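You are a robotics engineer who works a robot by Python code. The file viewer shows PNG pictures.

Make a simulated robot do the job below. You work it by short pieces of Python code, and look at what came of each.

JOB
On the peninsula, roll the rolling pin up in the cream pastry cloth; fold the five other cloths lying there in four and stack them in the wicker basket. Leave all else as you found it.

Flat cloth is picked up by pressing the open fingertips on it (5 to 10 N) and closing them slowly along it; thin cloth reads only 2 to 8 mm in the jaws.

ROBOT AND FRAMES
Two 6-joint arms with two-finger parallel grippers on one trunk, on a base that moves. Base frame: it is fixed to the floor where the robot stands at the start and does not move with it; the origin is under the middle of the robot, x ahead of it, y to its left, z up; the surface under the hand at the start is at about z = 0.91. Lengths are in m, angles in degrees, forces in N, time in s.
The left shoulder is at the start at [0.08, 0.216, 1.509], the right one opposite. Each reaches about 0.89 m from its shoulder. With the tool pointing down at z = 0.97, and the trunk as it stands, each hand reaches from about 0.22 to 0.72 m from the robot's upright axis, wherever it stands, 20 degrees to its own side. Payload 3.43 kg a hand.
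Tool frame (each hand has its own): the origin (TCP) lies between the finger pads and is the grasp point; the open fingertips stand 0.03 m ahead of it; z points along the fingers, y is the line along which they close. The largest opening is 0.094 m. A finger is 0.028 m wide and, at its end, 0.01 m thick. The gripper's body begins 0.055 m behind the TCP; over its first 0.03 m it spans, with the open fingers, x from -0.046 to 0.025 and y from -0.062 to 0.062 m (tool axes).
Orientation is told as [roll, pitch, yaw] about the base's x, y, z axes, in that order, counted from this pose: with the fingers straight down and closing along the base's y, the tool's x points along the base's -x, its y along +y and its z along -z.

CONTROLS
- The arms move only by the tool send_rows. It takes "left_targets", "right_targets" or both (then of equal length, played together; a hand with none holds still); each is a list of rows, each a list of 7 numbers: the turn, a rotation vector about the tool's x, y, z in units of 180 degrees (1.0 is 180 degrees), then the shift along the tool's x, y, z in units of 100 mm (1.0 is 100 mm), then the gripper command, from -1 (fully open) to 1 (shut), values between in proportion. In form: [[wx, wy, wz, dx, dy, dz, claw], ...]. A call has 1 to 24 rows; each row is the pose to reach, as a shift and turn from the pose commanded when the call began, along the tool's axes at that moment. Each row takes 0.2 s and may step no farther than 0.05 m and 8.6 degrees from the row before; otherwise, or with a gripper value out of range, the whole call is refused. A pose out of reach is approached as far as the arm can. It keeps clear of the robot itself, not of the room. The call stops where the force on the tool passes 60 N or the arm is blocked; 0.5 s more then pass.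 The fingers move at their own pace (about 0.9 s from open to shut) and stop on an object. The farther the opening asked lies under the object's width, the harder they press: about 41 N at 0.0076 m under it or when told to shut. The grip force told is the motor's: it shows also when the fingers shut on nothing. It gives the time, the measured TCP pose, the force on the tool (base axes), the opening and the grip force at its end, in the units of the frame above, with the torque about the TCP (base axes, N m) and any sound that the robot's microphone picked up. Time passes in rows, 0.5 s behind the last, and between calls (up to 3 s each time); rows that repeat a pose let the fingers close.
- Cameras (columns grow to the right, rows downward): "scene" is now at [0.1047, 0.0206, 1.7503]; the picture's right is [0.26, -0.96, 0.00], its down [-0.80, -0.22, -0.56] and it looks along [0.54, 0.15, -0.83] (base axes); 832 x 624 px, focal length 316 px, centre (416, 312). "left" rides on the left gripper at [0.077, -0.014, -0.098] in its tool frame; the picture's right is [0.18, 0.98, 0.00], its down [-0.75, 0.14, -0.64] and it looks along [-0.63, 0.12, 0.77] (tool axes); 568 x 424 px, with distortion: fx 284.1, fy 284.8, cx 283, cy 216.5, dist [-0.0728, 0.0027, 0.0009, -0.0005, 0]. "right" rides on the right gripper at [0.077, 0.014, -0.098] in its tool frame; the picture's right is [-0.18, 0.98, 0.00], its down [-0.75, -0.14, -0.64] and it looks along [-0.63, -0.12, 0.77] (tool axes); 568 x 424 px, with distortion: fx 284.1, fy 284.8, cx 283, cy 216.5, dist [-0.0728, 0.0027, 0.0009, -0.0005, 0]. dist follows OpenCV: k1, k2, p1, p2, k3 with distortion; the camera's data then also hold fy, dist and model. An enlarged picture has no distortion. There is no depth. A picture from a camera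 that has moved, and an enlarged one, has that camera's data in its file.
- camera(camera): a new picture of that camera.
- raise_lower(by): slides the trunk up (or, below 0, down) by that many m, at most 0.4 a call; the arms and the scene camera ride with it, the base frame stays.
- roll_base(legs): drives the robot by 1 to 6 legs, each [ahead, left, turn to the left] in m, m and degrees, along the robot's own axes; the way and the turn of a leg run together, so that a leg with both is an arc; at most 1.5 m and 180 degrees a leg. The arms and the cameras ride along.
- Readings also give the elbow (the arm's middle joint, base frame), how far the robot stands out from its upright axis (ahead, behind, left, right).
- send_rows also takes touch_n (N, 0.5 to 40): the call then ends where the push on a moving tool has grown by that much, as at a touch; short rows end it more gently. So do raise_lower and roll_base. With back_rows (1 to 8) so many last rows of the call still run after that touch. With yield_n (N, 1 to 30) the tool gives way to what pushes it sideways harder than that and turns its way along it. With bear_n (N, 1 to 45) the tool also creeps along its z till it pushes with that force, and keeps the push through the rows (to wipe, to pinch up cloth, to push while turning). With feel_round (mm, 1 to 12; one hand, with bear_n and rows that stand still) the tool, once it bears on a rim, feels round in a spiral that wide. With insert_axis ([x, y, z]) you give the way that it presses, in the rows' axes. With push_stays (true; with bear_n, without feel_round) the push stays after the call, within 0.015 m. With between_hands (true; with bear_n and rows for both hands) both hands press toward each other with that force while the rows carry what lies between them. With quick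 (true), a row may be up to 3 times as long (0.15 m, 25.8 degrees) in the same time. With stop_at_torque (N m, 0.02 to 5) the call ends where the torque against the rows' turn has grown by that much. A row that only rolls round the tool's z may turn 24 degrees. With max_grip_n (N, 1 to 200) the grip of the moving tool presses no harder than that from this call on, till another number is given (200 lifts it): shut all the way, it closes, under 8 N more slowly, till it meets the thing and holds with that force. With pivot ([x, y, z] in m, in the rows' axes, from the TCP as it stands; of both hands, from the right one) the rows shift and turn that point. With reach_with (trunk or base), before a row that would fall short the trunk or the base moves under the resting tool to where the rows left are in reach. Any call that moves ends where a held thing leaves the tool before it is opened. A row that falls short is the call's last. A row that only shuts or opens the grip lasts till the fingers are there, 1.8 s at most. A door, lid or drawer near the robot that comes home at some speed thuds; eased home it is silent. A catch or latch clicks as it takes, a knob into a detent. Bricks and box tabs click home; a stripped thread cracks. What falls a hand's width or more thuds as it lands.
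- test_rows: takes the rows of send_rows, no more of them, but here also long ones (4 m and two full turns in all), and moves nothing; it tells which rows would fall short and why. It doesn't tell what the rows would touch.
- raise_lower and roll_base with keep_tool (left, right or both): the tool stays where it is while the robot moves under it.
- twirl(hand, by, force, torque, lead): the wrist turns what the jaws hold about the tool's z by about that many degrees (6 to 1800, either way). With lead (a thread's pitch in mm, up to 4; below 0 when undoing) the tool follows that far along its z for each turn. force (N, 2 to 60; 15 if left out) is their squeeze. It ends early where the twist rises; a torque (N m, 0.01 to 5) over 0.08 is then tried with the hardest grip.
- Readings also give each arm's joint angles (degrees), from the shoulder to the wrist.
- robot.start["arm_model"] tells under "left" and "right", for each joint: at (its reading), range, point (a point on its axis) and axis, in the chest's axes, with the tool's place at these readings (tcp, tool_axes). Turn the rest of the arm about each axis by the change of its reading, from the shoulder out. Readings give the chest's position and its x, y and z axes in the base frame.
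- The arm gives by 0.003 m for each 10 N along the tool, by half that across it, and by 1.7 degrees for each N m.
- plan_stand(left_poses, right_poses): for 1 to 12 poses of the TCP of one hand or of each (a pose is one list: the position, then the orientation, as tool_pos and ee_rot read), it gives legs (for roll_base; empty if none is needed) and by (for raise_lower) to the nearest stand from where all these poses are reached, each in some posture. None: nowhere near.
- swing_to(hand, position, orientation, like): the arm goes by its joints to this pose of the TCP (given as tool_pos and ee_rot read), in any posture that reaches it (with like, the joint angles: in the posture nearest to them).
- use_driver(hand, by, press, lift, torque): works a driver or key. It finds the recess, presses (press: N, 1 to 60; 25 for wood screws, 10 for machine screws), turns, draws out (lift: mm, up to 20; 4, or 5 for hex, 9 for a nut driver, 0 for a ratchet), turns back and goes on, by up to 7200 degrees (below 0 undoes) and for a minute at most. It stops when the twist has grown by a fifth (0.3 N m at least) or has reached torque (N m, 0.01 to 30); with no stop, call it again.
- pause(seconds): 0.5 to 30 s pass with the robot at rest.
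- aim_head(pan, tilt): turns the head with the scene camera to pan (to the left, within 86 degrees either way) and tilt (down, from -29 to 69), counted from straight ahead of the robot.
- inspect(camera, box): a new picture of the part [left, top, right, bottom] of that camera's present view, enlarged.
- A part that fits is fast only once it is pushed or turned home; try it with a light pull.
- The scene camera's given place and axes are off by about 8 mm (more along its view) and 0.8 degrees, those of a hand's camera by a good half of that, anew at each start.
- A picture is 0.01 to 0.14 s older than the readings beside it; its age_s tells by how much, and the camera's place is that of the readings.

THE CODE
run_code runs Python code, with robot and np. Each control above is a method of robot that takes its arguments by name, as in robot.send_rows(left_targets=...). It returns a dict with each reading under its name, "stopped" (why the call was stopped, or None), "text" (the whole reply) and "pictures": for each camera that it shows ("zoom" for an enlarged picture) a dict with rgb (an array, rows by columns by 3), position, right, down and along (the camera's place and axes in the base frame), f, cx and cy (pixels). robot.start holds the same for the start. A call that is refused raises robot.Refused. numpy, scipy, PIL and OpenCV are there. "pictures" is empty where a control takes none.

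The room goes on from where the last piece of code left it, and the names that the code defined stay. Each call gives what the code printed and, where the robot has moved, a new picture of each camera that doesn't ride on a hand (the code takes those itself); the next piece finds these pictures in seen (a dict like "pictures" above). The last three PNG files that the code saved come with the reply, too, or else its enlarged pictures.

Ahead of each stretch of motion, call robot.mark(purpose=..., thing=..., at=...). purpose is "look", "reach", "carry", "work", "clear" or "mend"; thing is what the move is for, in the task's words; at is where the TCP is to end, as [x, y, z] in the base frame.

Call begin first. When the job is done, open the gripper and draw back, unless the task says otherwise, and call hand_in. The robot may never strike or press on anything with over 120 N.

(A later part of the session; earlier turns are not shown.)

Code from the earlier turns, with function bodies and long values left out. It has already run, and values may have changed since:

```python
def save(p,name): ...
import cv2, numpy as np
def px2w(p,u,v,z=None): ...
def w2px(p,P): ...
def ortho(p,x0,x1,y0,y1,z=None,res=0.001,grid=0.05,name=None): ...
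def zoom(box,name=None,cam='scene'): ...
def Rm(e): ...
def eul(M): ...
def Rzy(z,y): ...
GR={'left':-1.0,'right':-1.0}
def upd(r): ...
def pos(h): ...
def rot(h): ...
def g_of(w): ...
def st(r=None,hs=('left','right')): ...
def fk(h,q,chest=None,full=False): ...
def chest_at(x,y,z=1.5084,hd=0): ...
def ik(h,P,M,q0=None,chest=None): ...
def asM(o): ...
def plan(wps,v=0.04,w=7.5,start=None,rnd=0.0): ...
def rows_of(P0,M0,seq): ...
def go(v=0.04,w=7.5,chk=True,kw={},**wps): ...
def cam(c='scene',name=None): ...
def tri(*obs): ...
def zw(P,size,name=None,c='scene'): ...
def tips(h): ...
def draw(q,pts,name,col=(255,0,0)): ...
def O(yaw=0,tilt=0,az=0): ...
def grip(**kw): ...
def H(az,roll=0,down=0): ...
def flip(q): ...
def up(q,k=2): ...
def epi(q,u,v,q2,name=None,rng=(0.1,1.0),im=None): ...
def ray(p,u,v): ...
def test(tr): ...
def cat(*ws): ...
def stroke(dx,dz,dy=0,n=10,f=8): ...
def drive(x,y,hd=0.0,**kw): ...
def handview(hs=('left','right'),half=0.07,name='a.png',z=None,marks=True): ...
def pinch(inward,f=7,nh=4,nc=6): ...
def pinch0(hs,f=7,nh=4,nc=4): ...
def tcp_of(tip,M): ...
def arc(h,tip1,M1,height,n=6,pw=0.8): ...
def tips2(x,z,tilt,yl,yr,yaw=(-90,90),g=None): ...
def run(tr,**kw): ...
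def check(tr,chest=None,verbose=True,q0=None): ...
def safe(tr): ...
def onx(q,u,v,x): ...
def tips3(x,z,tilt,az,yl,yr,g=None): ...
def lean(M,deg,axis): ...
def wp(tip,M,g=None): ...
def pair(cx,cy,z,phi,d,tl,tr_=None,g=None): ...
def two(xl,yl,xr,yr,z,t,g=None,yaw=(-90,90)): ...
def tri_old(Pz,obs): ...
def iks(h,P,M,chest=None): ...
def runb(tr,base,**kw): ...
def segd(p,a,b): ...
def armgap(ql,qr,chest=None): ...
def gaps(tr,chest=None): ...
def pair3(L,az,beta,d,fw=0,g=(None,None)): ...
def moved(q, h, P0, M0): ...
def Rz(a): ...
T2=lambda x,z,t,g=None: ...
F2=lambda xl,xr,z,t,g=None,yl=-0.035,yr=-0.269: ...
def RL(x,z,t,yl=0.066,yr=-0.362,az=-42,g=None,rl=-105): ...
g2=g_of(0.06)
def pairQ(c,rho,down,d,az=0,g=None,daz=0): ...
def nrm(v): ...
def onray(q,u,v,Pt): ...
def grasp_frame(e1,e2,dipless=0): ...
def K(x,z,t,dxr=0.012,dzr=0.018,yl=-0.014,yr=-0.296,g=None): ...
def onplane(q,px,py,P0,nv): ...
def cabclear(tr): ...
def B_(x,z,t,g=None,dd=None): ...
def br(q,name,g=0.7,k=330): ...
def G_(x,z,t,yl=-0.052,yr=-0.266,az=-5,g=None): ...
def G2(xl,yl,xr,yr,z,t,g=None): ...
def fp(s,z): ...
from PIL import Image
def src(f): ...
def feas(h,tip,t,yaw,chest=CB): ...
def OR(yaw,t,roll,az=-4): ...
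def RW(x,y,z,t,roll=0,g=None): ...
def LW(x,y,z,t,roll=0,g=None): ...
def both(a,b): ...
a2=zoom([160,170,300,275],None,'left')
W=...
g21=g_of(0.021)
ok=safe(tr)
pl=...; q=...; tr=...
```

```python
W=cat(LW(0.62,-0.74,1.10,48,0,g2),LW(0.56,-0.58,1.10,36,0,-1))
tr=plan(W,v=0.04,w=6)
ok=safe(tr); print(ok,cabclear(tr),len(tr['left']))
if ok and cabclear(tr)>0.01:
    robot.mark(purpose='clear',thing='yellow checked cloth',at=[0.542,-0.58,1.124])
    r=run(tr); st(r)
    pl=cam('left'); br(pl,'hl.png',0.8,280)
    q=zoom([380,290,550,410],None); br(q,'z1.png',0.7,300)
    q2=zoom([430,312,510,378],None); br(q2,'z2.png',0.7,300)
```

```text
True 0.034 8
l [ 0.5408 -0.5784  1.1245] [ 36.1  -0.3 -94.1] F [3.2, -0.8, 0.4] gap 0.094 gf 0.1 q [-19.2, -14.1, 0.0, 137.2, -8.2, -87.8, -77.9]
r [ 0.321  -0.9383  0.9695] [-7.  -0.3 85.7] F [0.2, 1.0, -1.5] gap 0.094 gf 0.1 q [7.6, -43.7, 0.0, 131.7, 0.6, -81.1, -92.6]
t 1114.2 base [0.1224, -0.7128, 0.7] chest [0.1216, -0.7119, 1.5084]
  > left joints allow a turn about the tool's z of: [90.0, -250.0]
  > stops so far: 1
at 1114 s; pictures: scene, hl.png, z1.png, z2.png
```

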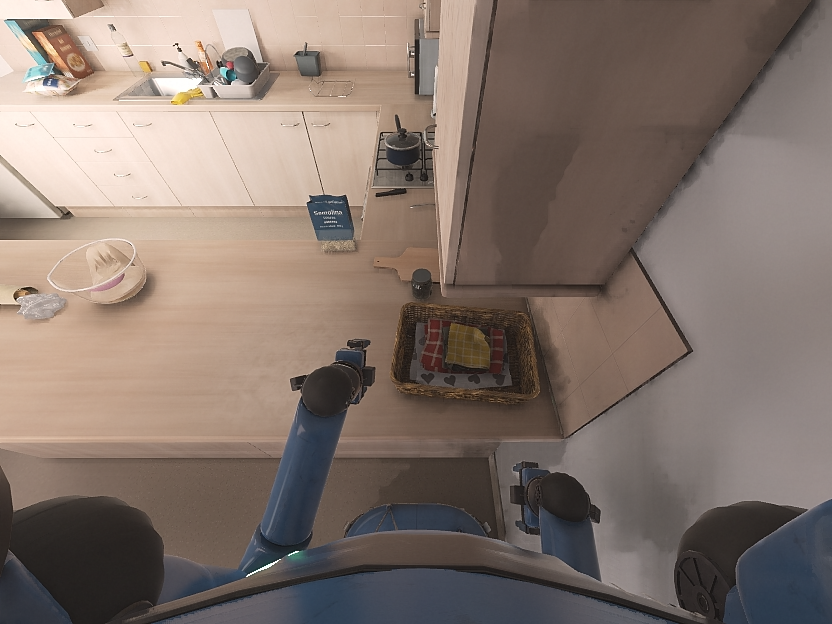

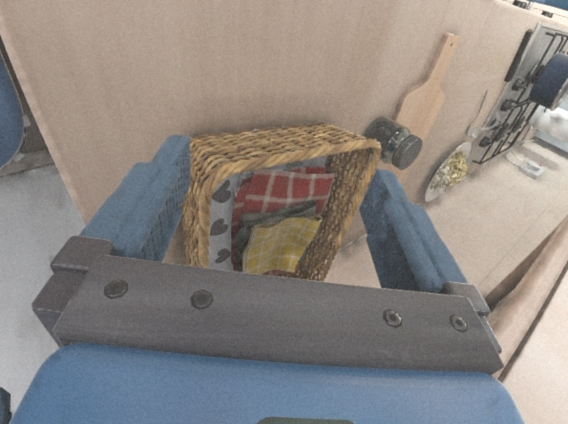

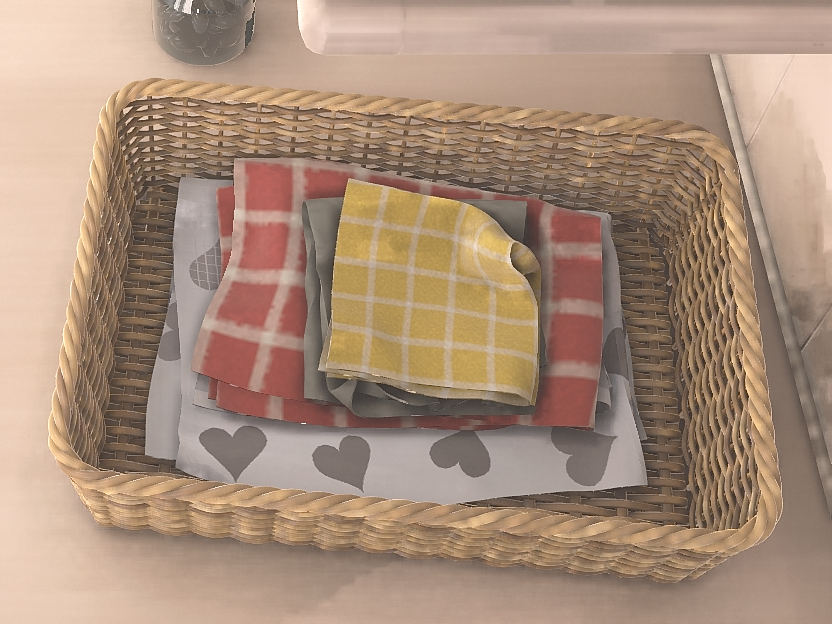

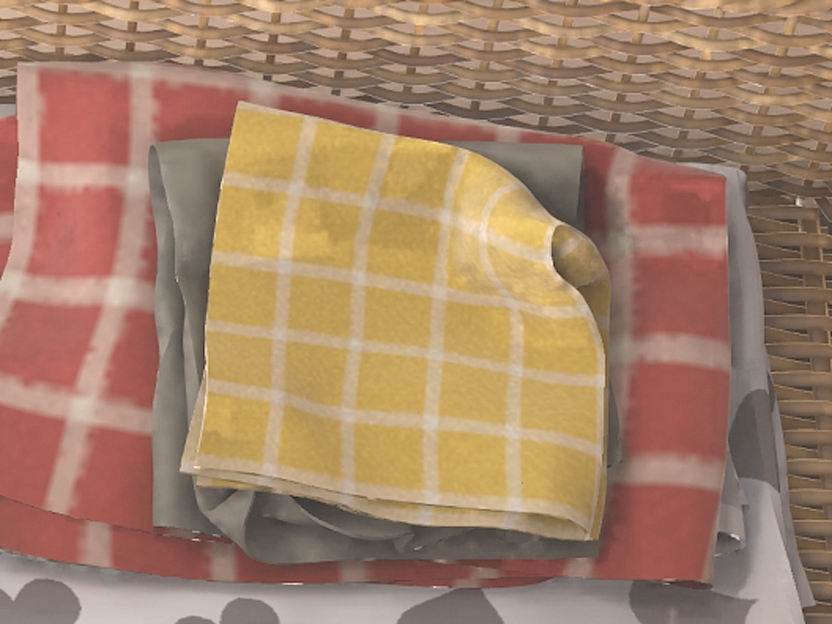

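```python
q3=zoom([440,352,492,378],None); br(q3,'z1.png',0.6,330)
a2=zoom([215,165,345,280],None,'left'); br(a2,'z2.png',0.6,330)
print(q2['f'],q2['rgb'].shape)
for px,py in ((238,102),(465,150),(555,225),(610,285),(600,535),(185,470),(200,490),(250,560),(153,527),(598,553)): print((px,py),onplane(q2,px,py,np.array([0,0,0.968]),np.array([0,0,1.])).round(3))
```

```text
2990.9 (624, 832, 3)
(238, 102) [ 0.764 -0.808  0.968]
(465, 150) [ 0.747 -0.878  0.968]
(555, 225) [ 0.72  -0.903  0.968]
(610, 285) [ 0.698 -0.917  0.968]
(600, 535) [ 0.615 -0.904  0.968]
(185, 470) [ 0.634 -0.786  0.968]
(200, 490) [ 0.628 -0.79   0.968]
(250, 560) [ 0.606 -0.803  0.968]
(153, 527) [ 0.616 -0.776  0.968]
(598, 553) [ 0.61  -0.903  0.968]
at 1114 s; pictures: z1.png, z2.png
```

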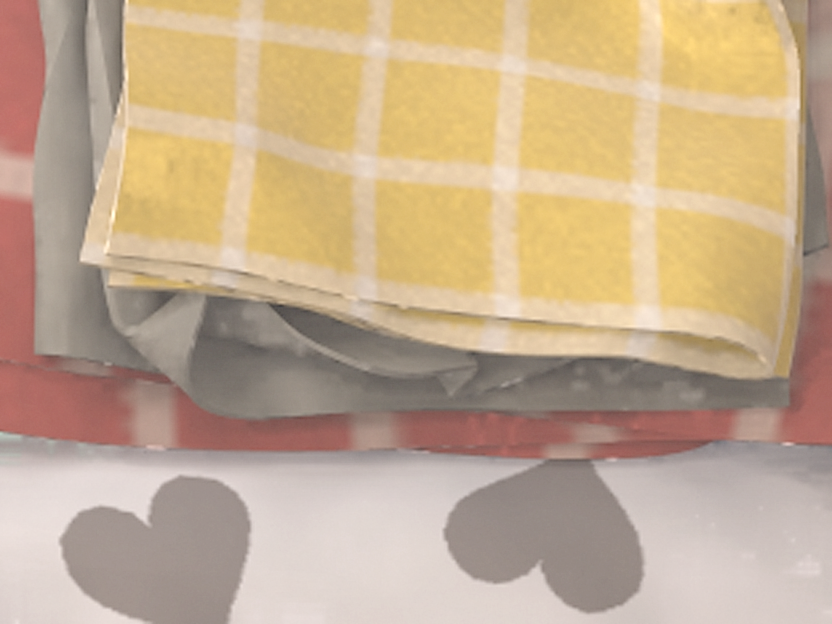

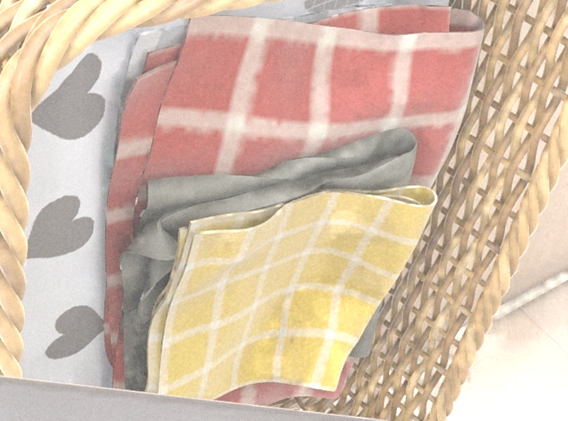

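```python
print('far-left',tri((q2,238,102),(a2,434,190)))
print('near-left',tri((q2,200,465),(a2,190,224)))
print('x11',tri((q2,297,187),(a2,378,222)))
for c in ((550,235),(560,225),(550,262)): print('tip',tri((q2,*c),(a2,335,392)))
def LY(x,y,z,t,yaw,g=None): return dict(left=wp([x,y,z],O(yaw,t,-4),g))
M=O(-168,33,-4); print(M.round(3))
W=cat(LY(0.62,-0.74,1.09,36,-135,g_of(0.04)),LY(0.685,-0.84,1.03,35,-168,g_of(0.012)),LY(0.706,-0.848,0.985,33,-168,g_of(0.012)))
tr=plan(W,v=[0.04,0.035,0.02],w=7)
ok=safe(tr); print(ok,cabclear(tr),len(tr['left'])); check(tr)
```

```text
far-left (array([ 0.7632, -0.8068,  0.9719]), [0.0018, 0.0018])
near-left (array([ 0.646 , -0.792 ,  0.9503]), [0.0009, 0.0009])
x11 (array([ 0.7392, -0.8244,  0.963 ]), [0.0033, 0.0033])
tip (array([ 0.704 , -0.8943,  0.9939]), [0.0035, 0.0035])
tip (array([ 0.7073, -0.8983,  0.9923]), [0.0025, 0.0025])
tip (array([ 0.6992, -0.8927,  0.9936]), [0.0074, 0.0074])
[[ 0.823  0.164  0.543]
 [ 0.219 -0.975 -0.038]
 [ 0.524  0.15  -0.839]]
True 0.007 14
check left 14 rows err 0.0000 jump 7 elbow z 1.14 end q [ -43.   26.    0.   67.  -21.  -68. -122.]
at 1114 s; pictures: scene
```

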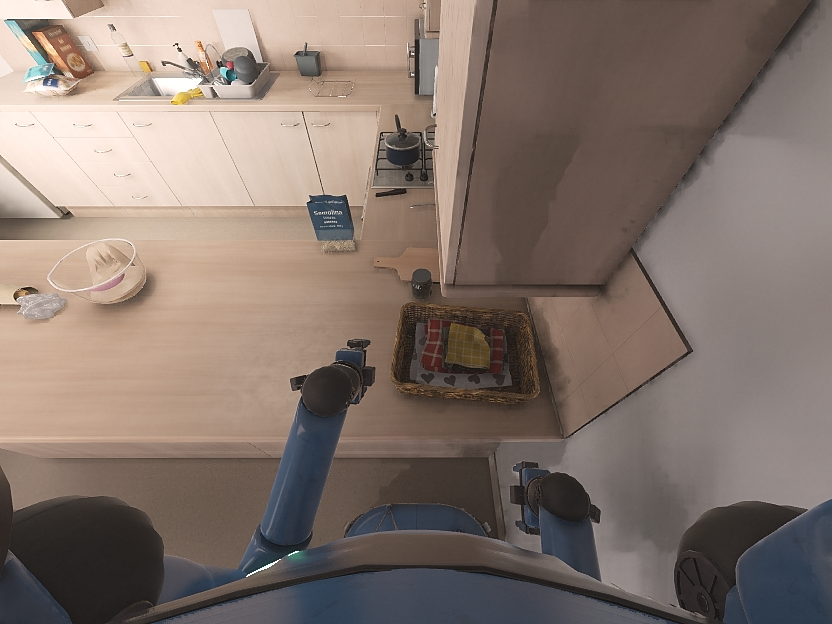

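```python
g12=g_of(0.014)
W=cat(LY(0.60,-0.74,1.08,36,-135,g_of(0.04)),LY(0.675,-0.835,1.015,35,-165,g12),LY(0.712,-0.848,0.975,33,-168,g12))
tr=plan(W,v=[0.04,0.035,0.02],w=7)
ok=safe(tr); print(ok,cabclear(tr),len(tr['left']))
if ok and cabclear(tr)>0.012:
    robot.mark(purpose='mend',thing='yellow checked cloth',at=[0.70,-0.848,0.99])
    r=run(tr); st(r)
    pl=cam('left'); br(pl,'hl.png',0.8,280)
    q=zoom([370,285,560,420],None); br(q,'z1.png',0.7,300)
```

```text
True 0.026 14
l [ 0.697  -0.8456  0.9986] [  10.1   31.9 -164.9] F [1.3, -0.7, -0.9] gap 0.0137 gf 0.1 q [-42.4, 27.2, 0.0, 63.6, -21.9, -65.1, -121.4]
r [ 0.3211 -0.9382  0.9693] [-7.  -0.3 85.7] F [2.1, 1.2, -0.8] gap 0.094 gf 0.1 q [7.4, -43.7, 0.0, 131.7, 0.6, -81.1, -92.5]
t 1117.5 base [0.1224, -0.7129, 0.7] chest [0.1217, -0.7121, 1.5084]
  > left joints allow a turn about the tool's z of: [50.0, -290.0]
  > stops so far: 1
at 1118 s; pictures: scene, hl.png, z1.png
```

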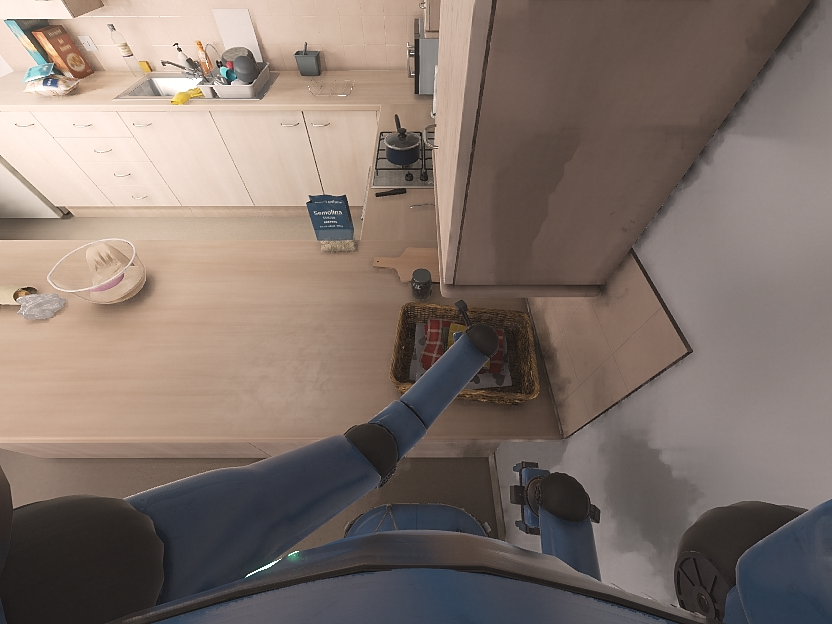

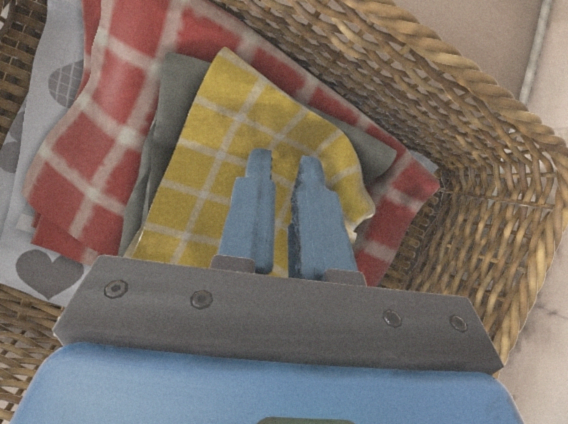

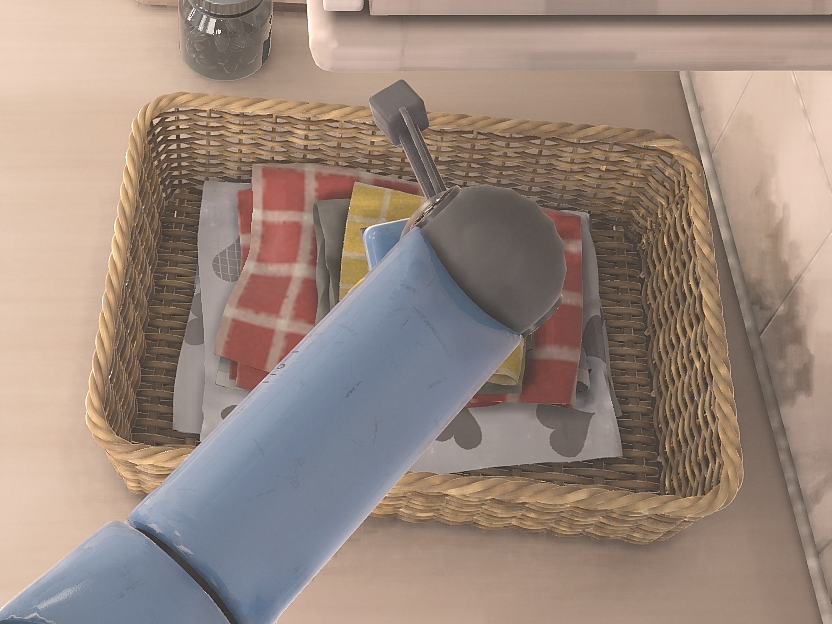

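```python
n=8; w0=0.014; D=0.068
rows=[[0,0,0,0,0,0,float(GR['left'])]]*4
for i in range(1,n+1):
    d=D*i/n; rows.append([0,0,0,0,d/2*10,0,float(g_of(w0+d))])
GR['left']=float(g_of(w0+D))
r=upd(robot.send_rows(left_targets=rows,bear_n=4)); st(r)
pl=cam('left'); br(pl,'hl.png',0.8,280)
```

```text
l [ 0.7123 -0.8793  0.9892] [   9.9   31.6 -164.9] F [2.2, -0.2, 0.1] gap 0.0817 gf 0.2 q [-43.9, 35.4, 0.0, 48.1, -23.9, -59.3, -116.6]
r [ 0.3213 -0.9384  0.9693] [-7.  -0.3 85.7] F [2.1, 0.7, -0.9] gap 0.094 gf 0.1 q [7.4, -43.7, 0.0, 131.7, 0.6, -81.1, -92.4]
t 1120.3 base [0.1224, -0.7128, 0.7] chest [0.122, -0.7124, 1.5084]
  > left joints allow a turn about the tool's z of: [50.0, -290.0]
  > stops so far: 1
at 1120 s; pictures: scene, hl.png
```

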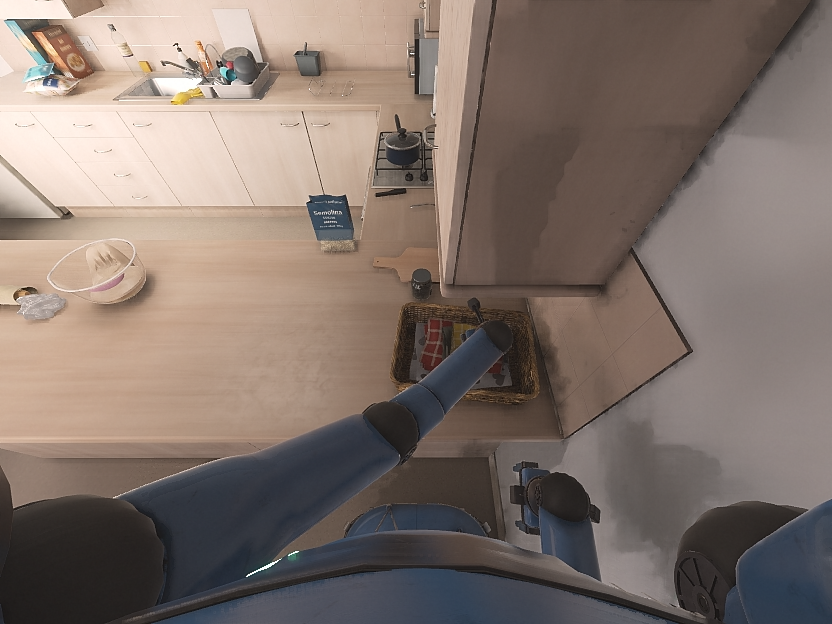

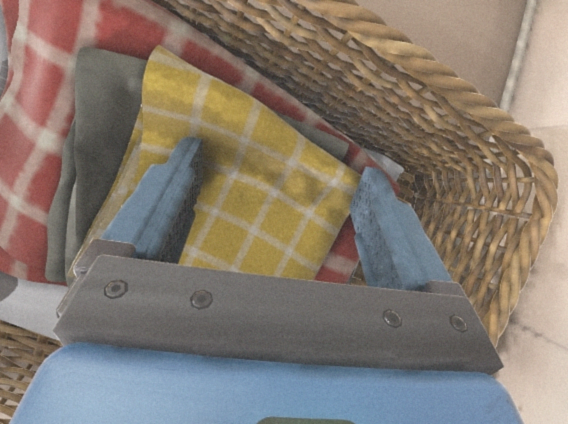

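```python
t0=pos('left')+rot('left')[:,2]*0.03; print(t0)
W=cat(LY(t0[0]-0.008,t0[1],t0[2]+0.022,34,-168,None),LY(0.675,-0.85,1.025,37,-165,-1),LY(0.595,-0.73,1.085,36,-140,-1),LY(0.54,-0.54,1.10,34,-110,-1))
tr=plan(W,v=[0.012,0.03,0.04,0.045],w=7)
ok=safe(tr); print(ok,cabclear(tr),len(tr['left']))
if ok and cabclear(tr)>0.012:
    robot.mark(purpose='clear',thing='yellow checked cloth',at=[0.523,-0.54,1.125])
    r=run(tr); st(r)
    q=zoom([380,290,550,410],None); br(q,'z1.png',0.7,300)
    q2=zoom([430,312,510,378],None); br(q2,'z2.png',0.7,300)
    pl=cam('left'); br(pl,'hl.png',0.8,280)
```

```text
[ 0.7286 -0.8802  0.964 ]
True 0.018 14
l [ 0.5239 -0.5384  1.1243] [  32.9    8.9 -107.6] F [1.9, -1.2, 0.9] gap 0.0938 gf 0.0 q [-10.1, -17.3, 0.0, 140.5, -2.9, -89.3, -101.8]
r [ 0.3213 -0.9384  0.9693] [-7.  -0.3 85.7] F [1.2, 1.0, -1.2] gap 0.094 gf 0.0 q [7.4, -43.7, 0.0, 131.7, 0.6, -81.1, -92.4]
t 1123.9 base [0.1224, -0.7128, 0.7] chest [0.122, -0.7124, 1.5084]
  > left joints allow a turn about the tool's z of: [70.0, -270.0]
  > stops so far: 1
at 1124 s; pictures: scene, z1.png, z2.png, hl.png
```

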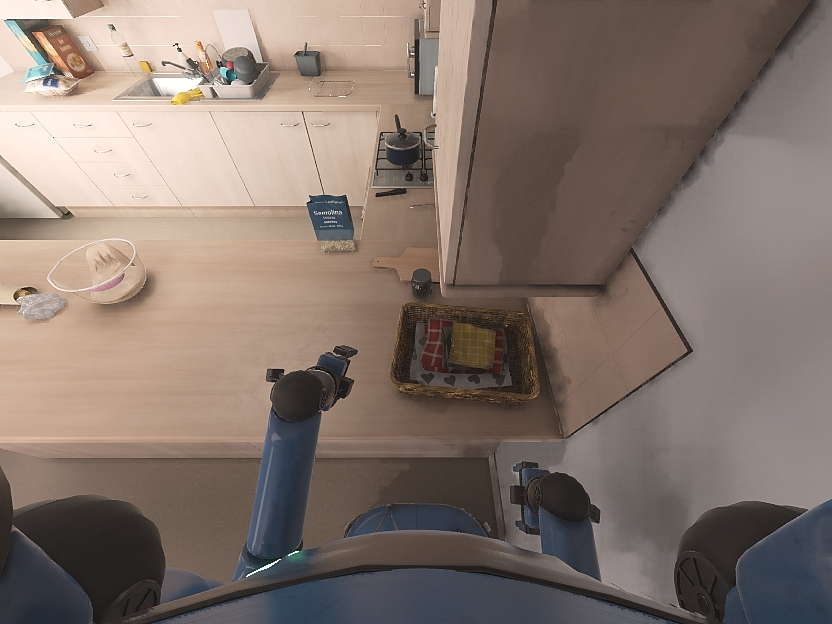

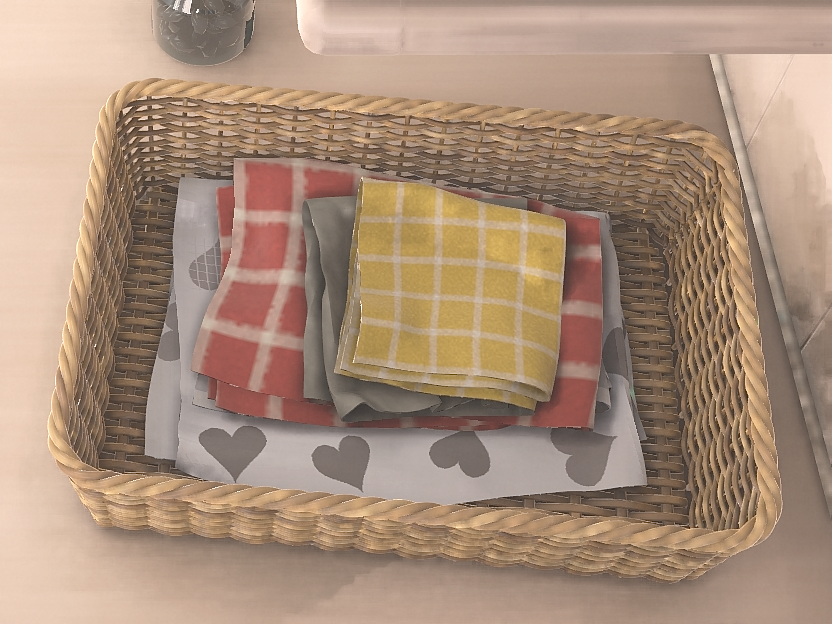

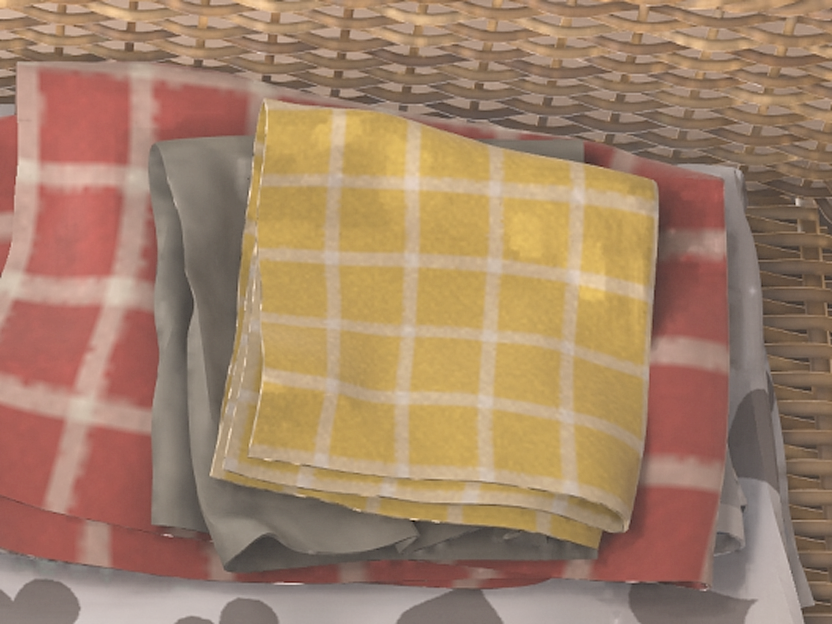

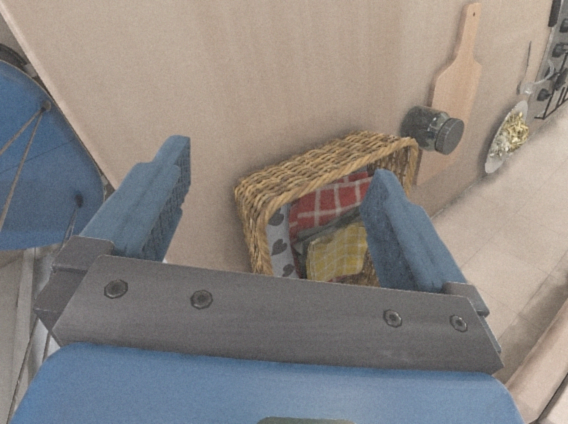

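```python
p0=robot.start['pictures']['scene']; p1=cam('scene')
i0=ortho(p0,0.40,1.35,-1.1,1.2,z=0.91,res=0.002,grid=0.1)
i1=ortho(p1,0.40,1.35,-1.1,1.2,z=0.91,res=0.002,grid=0.1)
Image.fromarray(np.vstack([i0,i1])).save('o.png')
q=zoom([0,225,170,345],None); save(q,'z1.png')
```

```text
at 1124 s; pictures: o.png, z1.png
```

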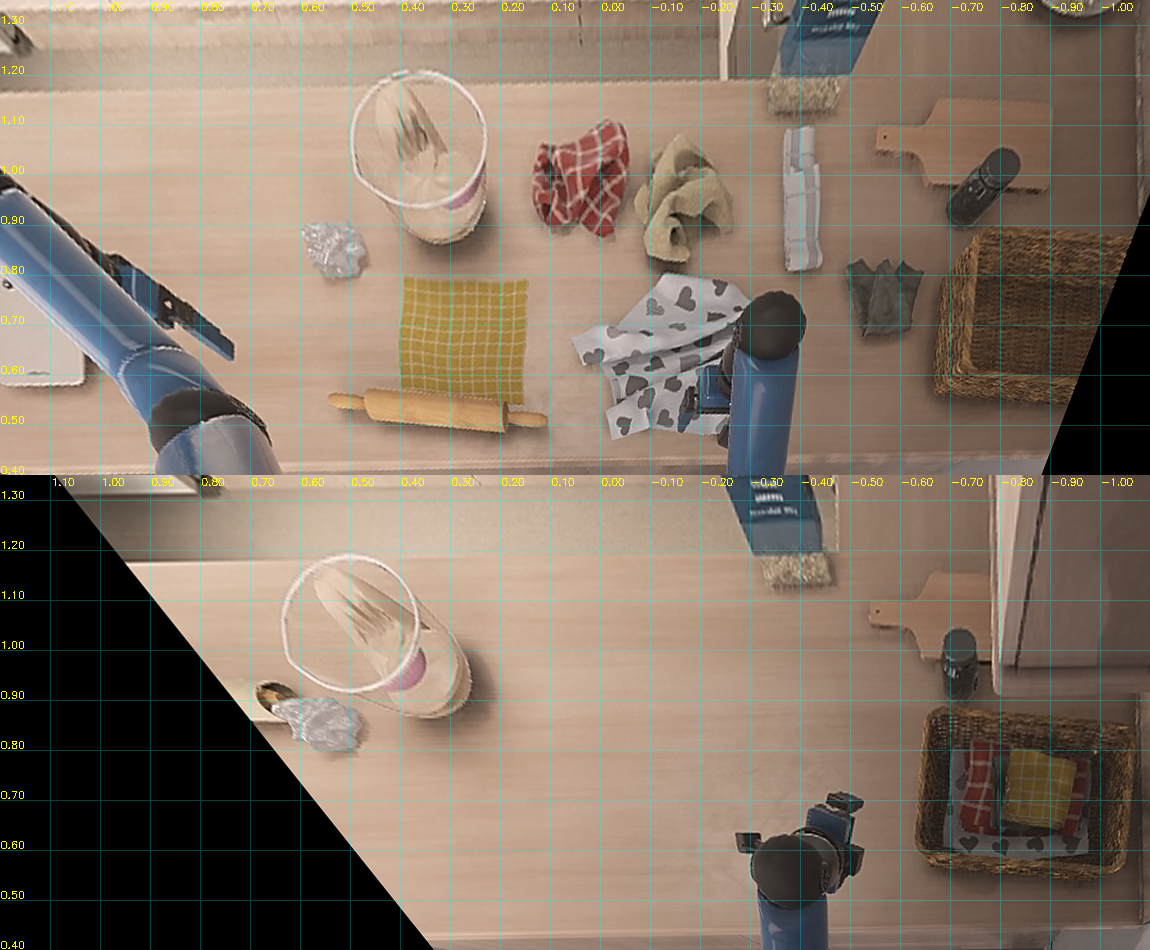

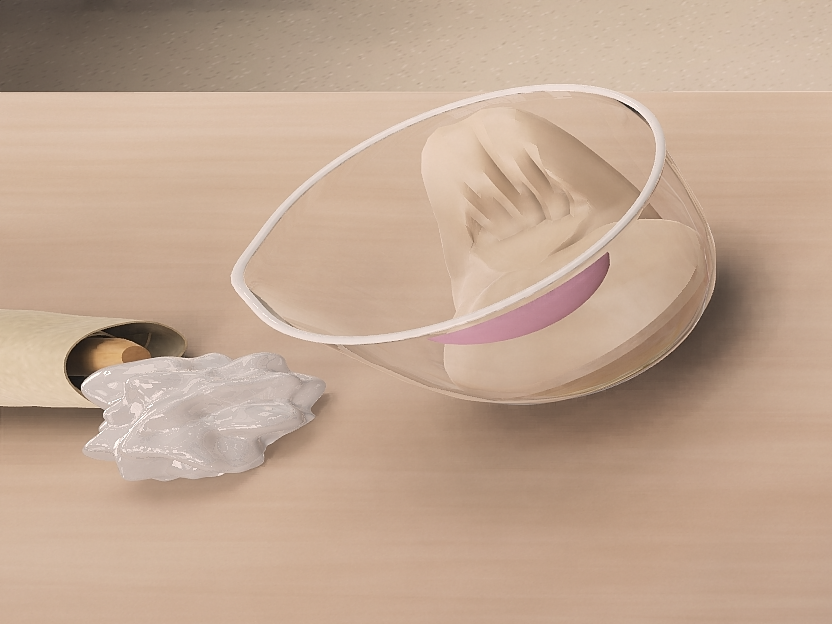

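Request:
hand_in()

```text
Handed in.
```

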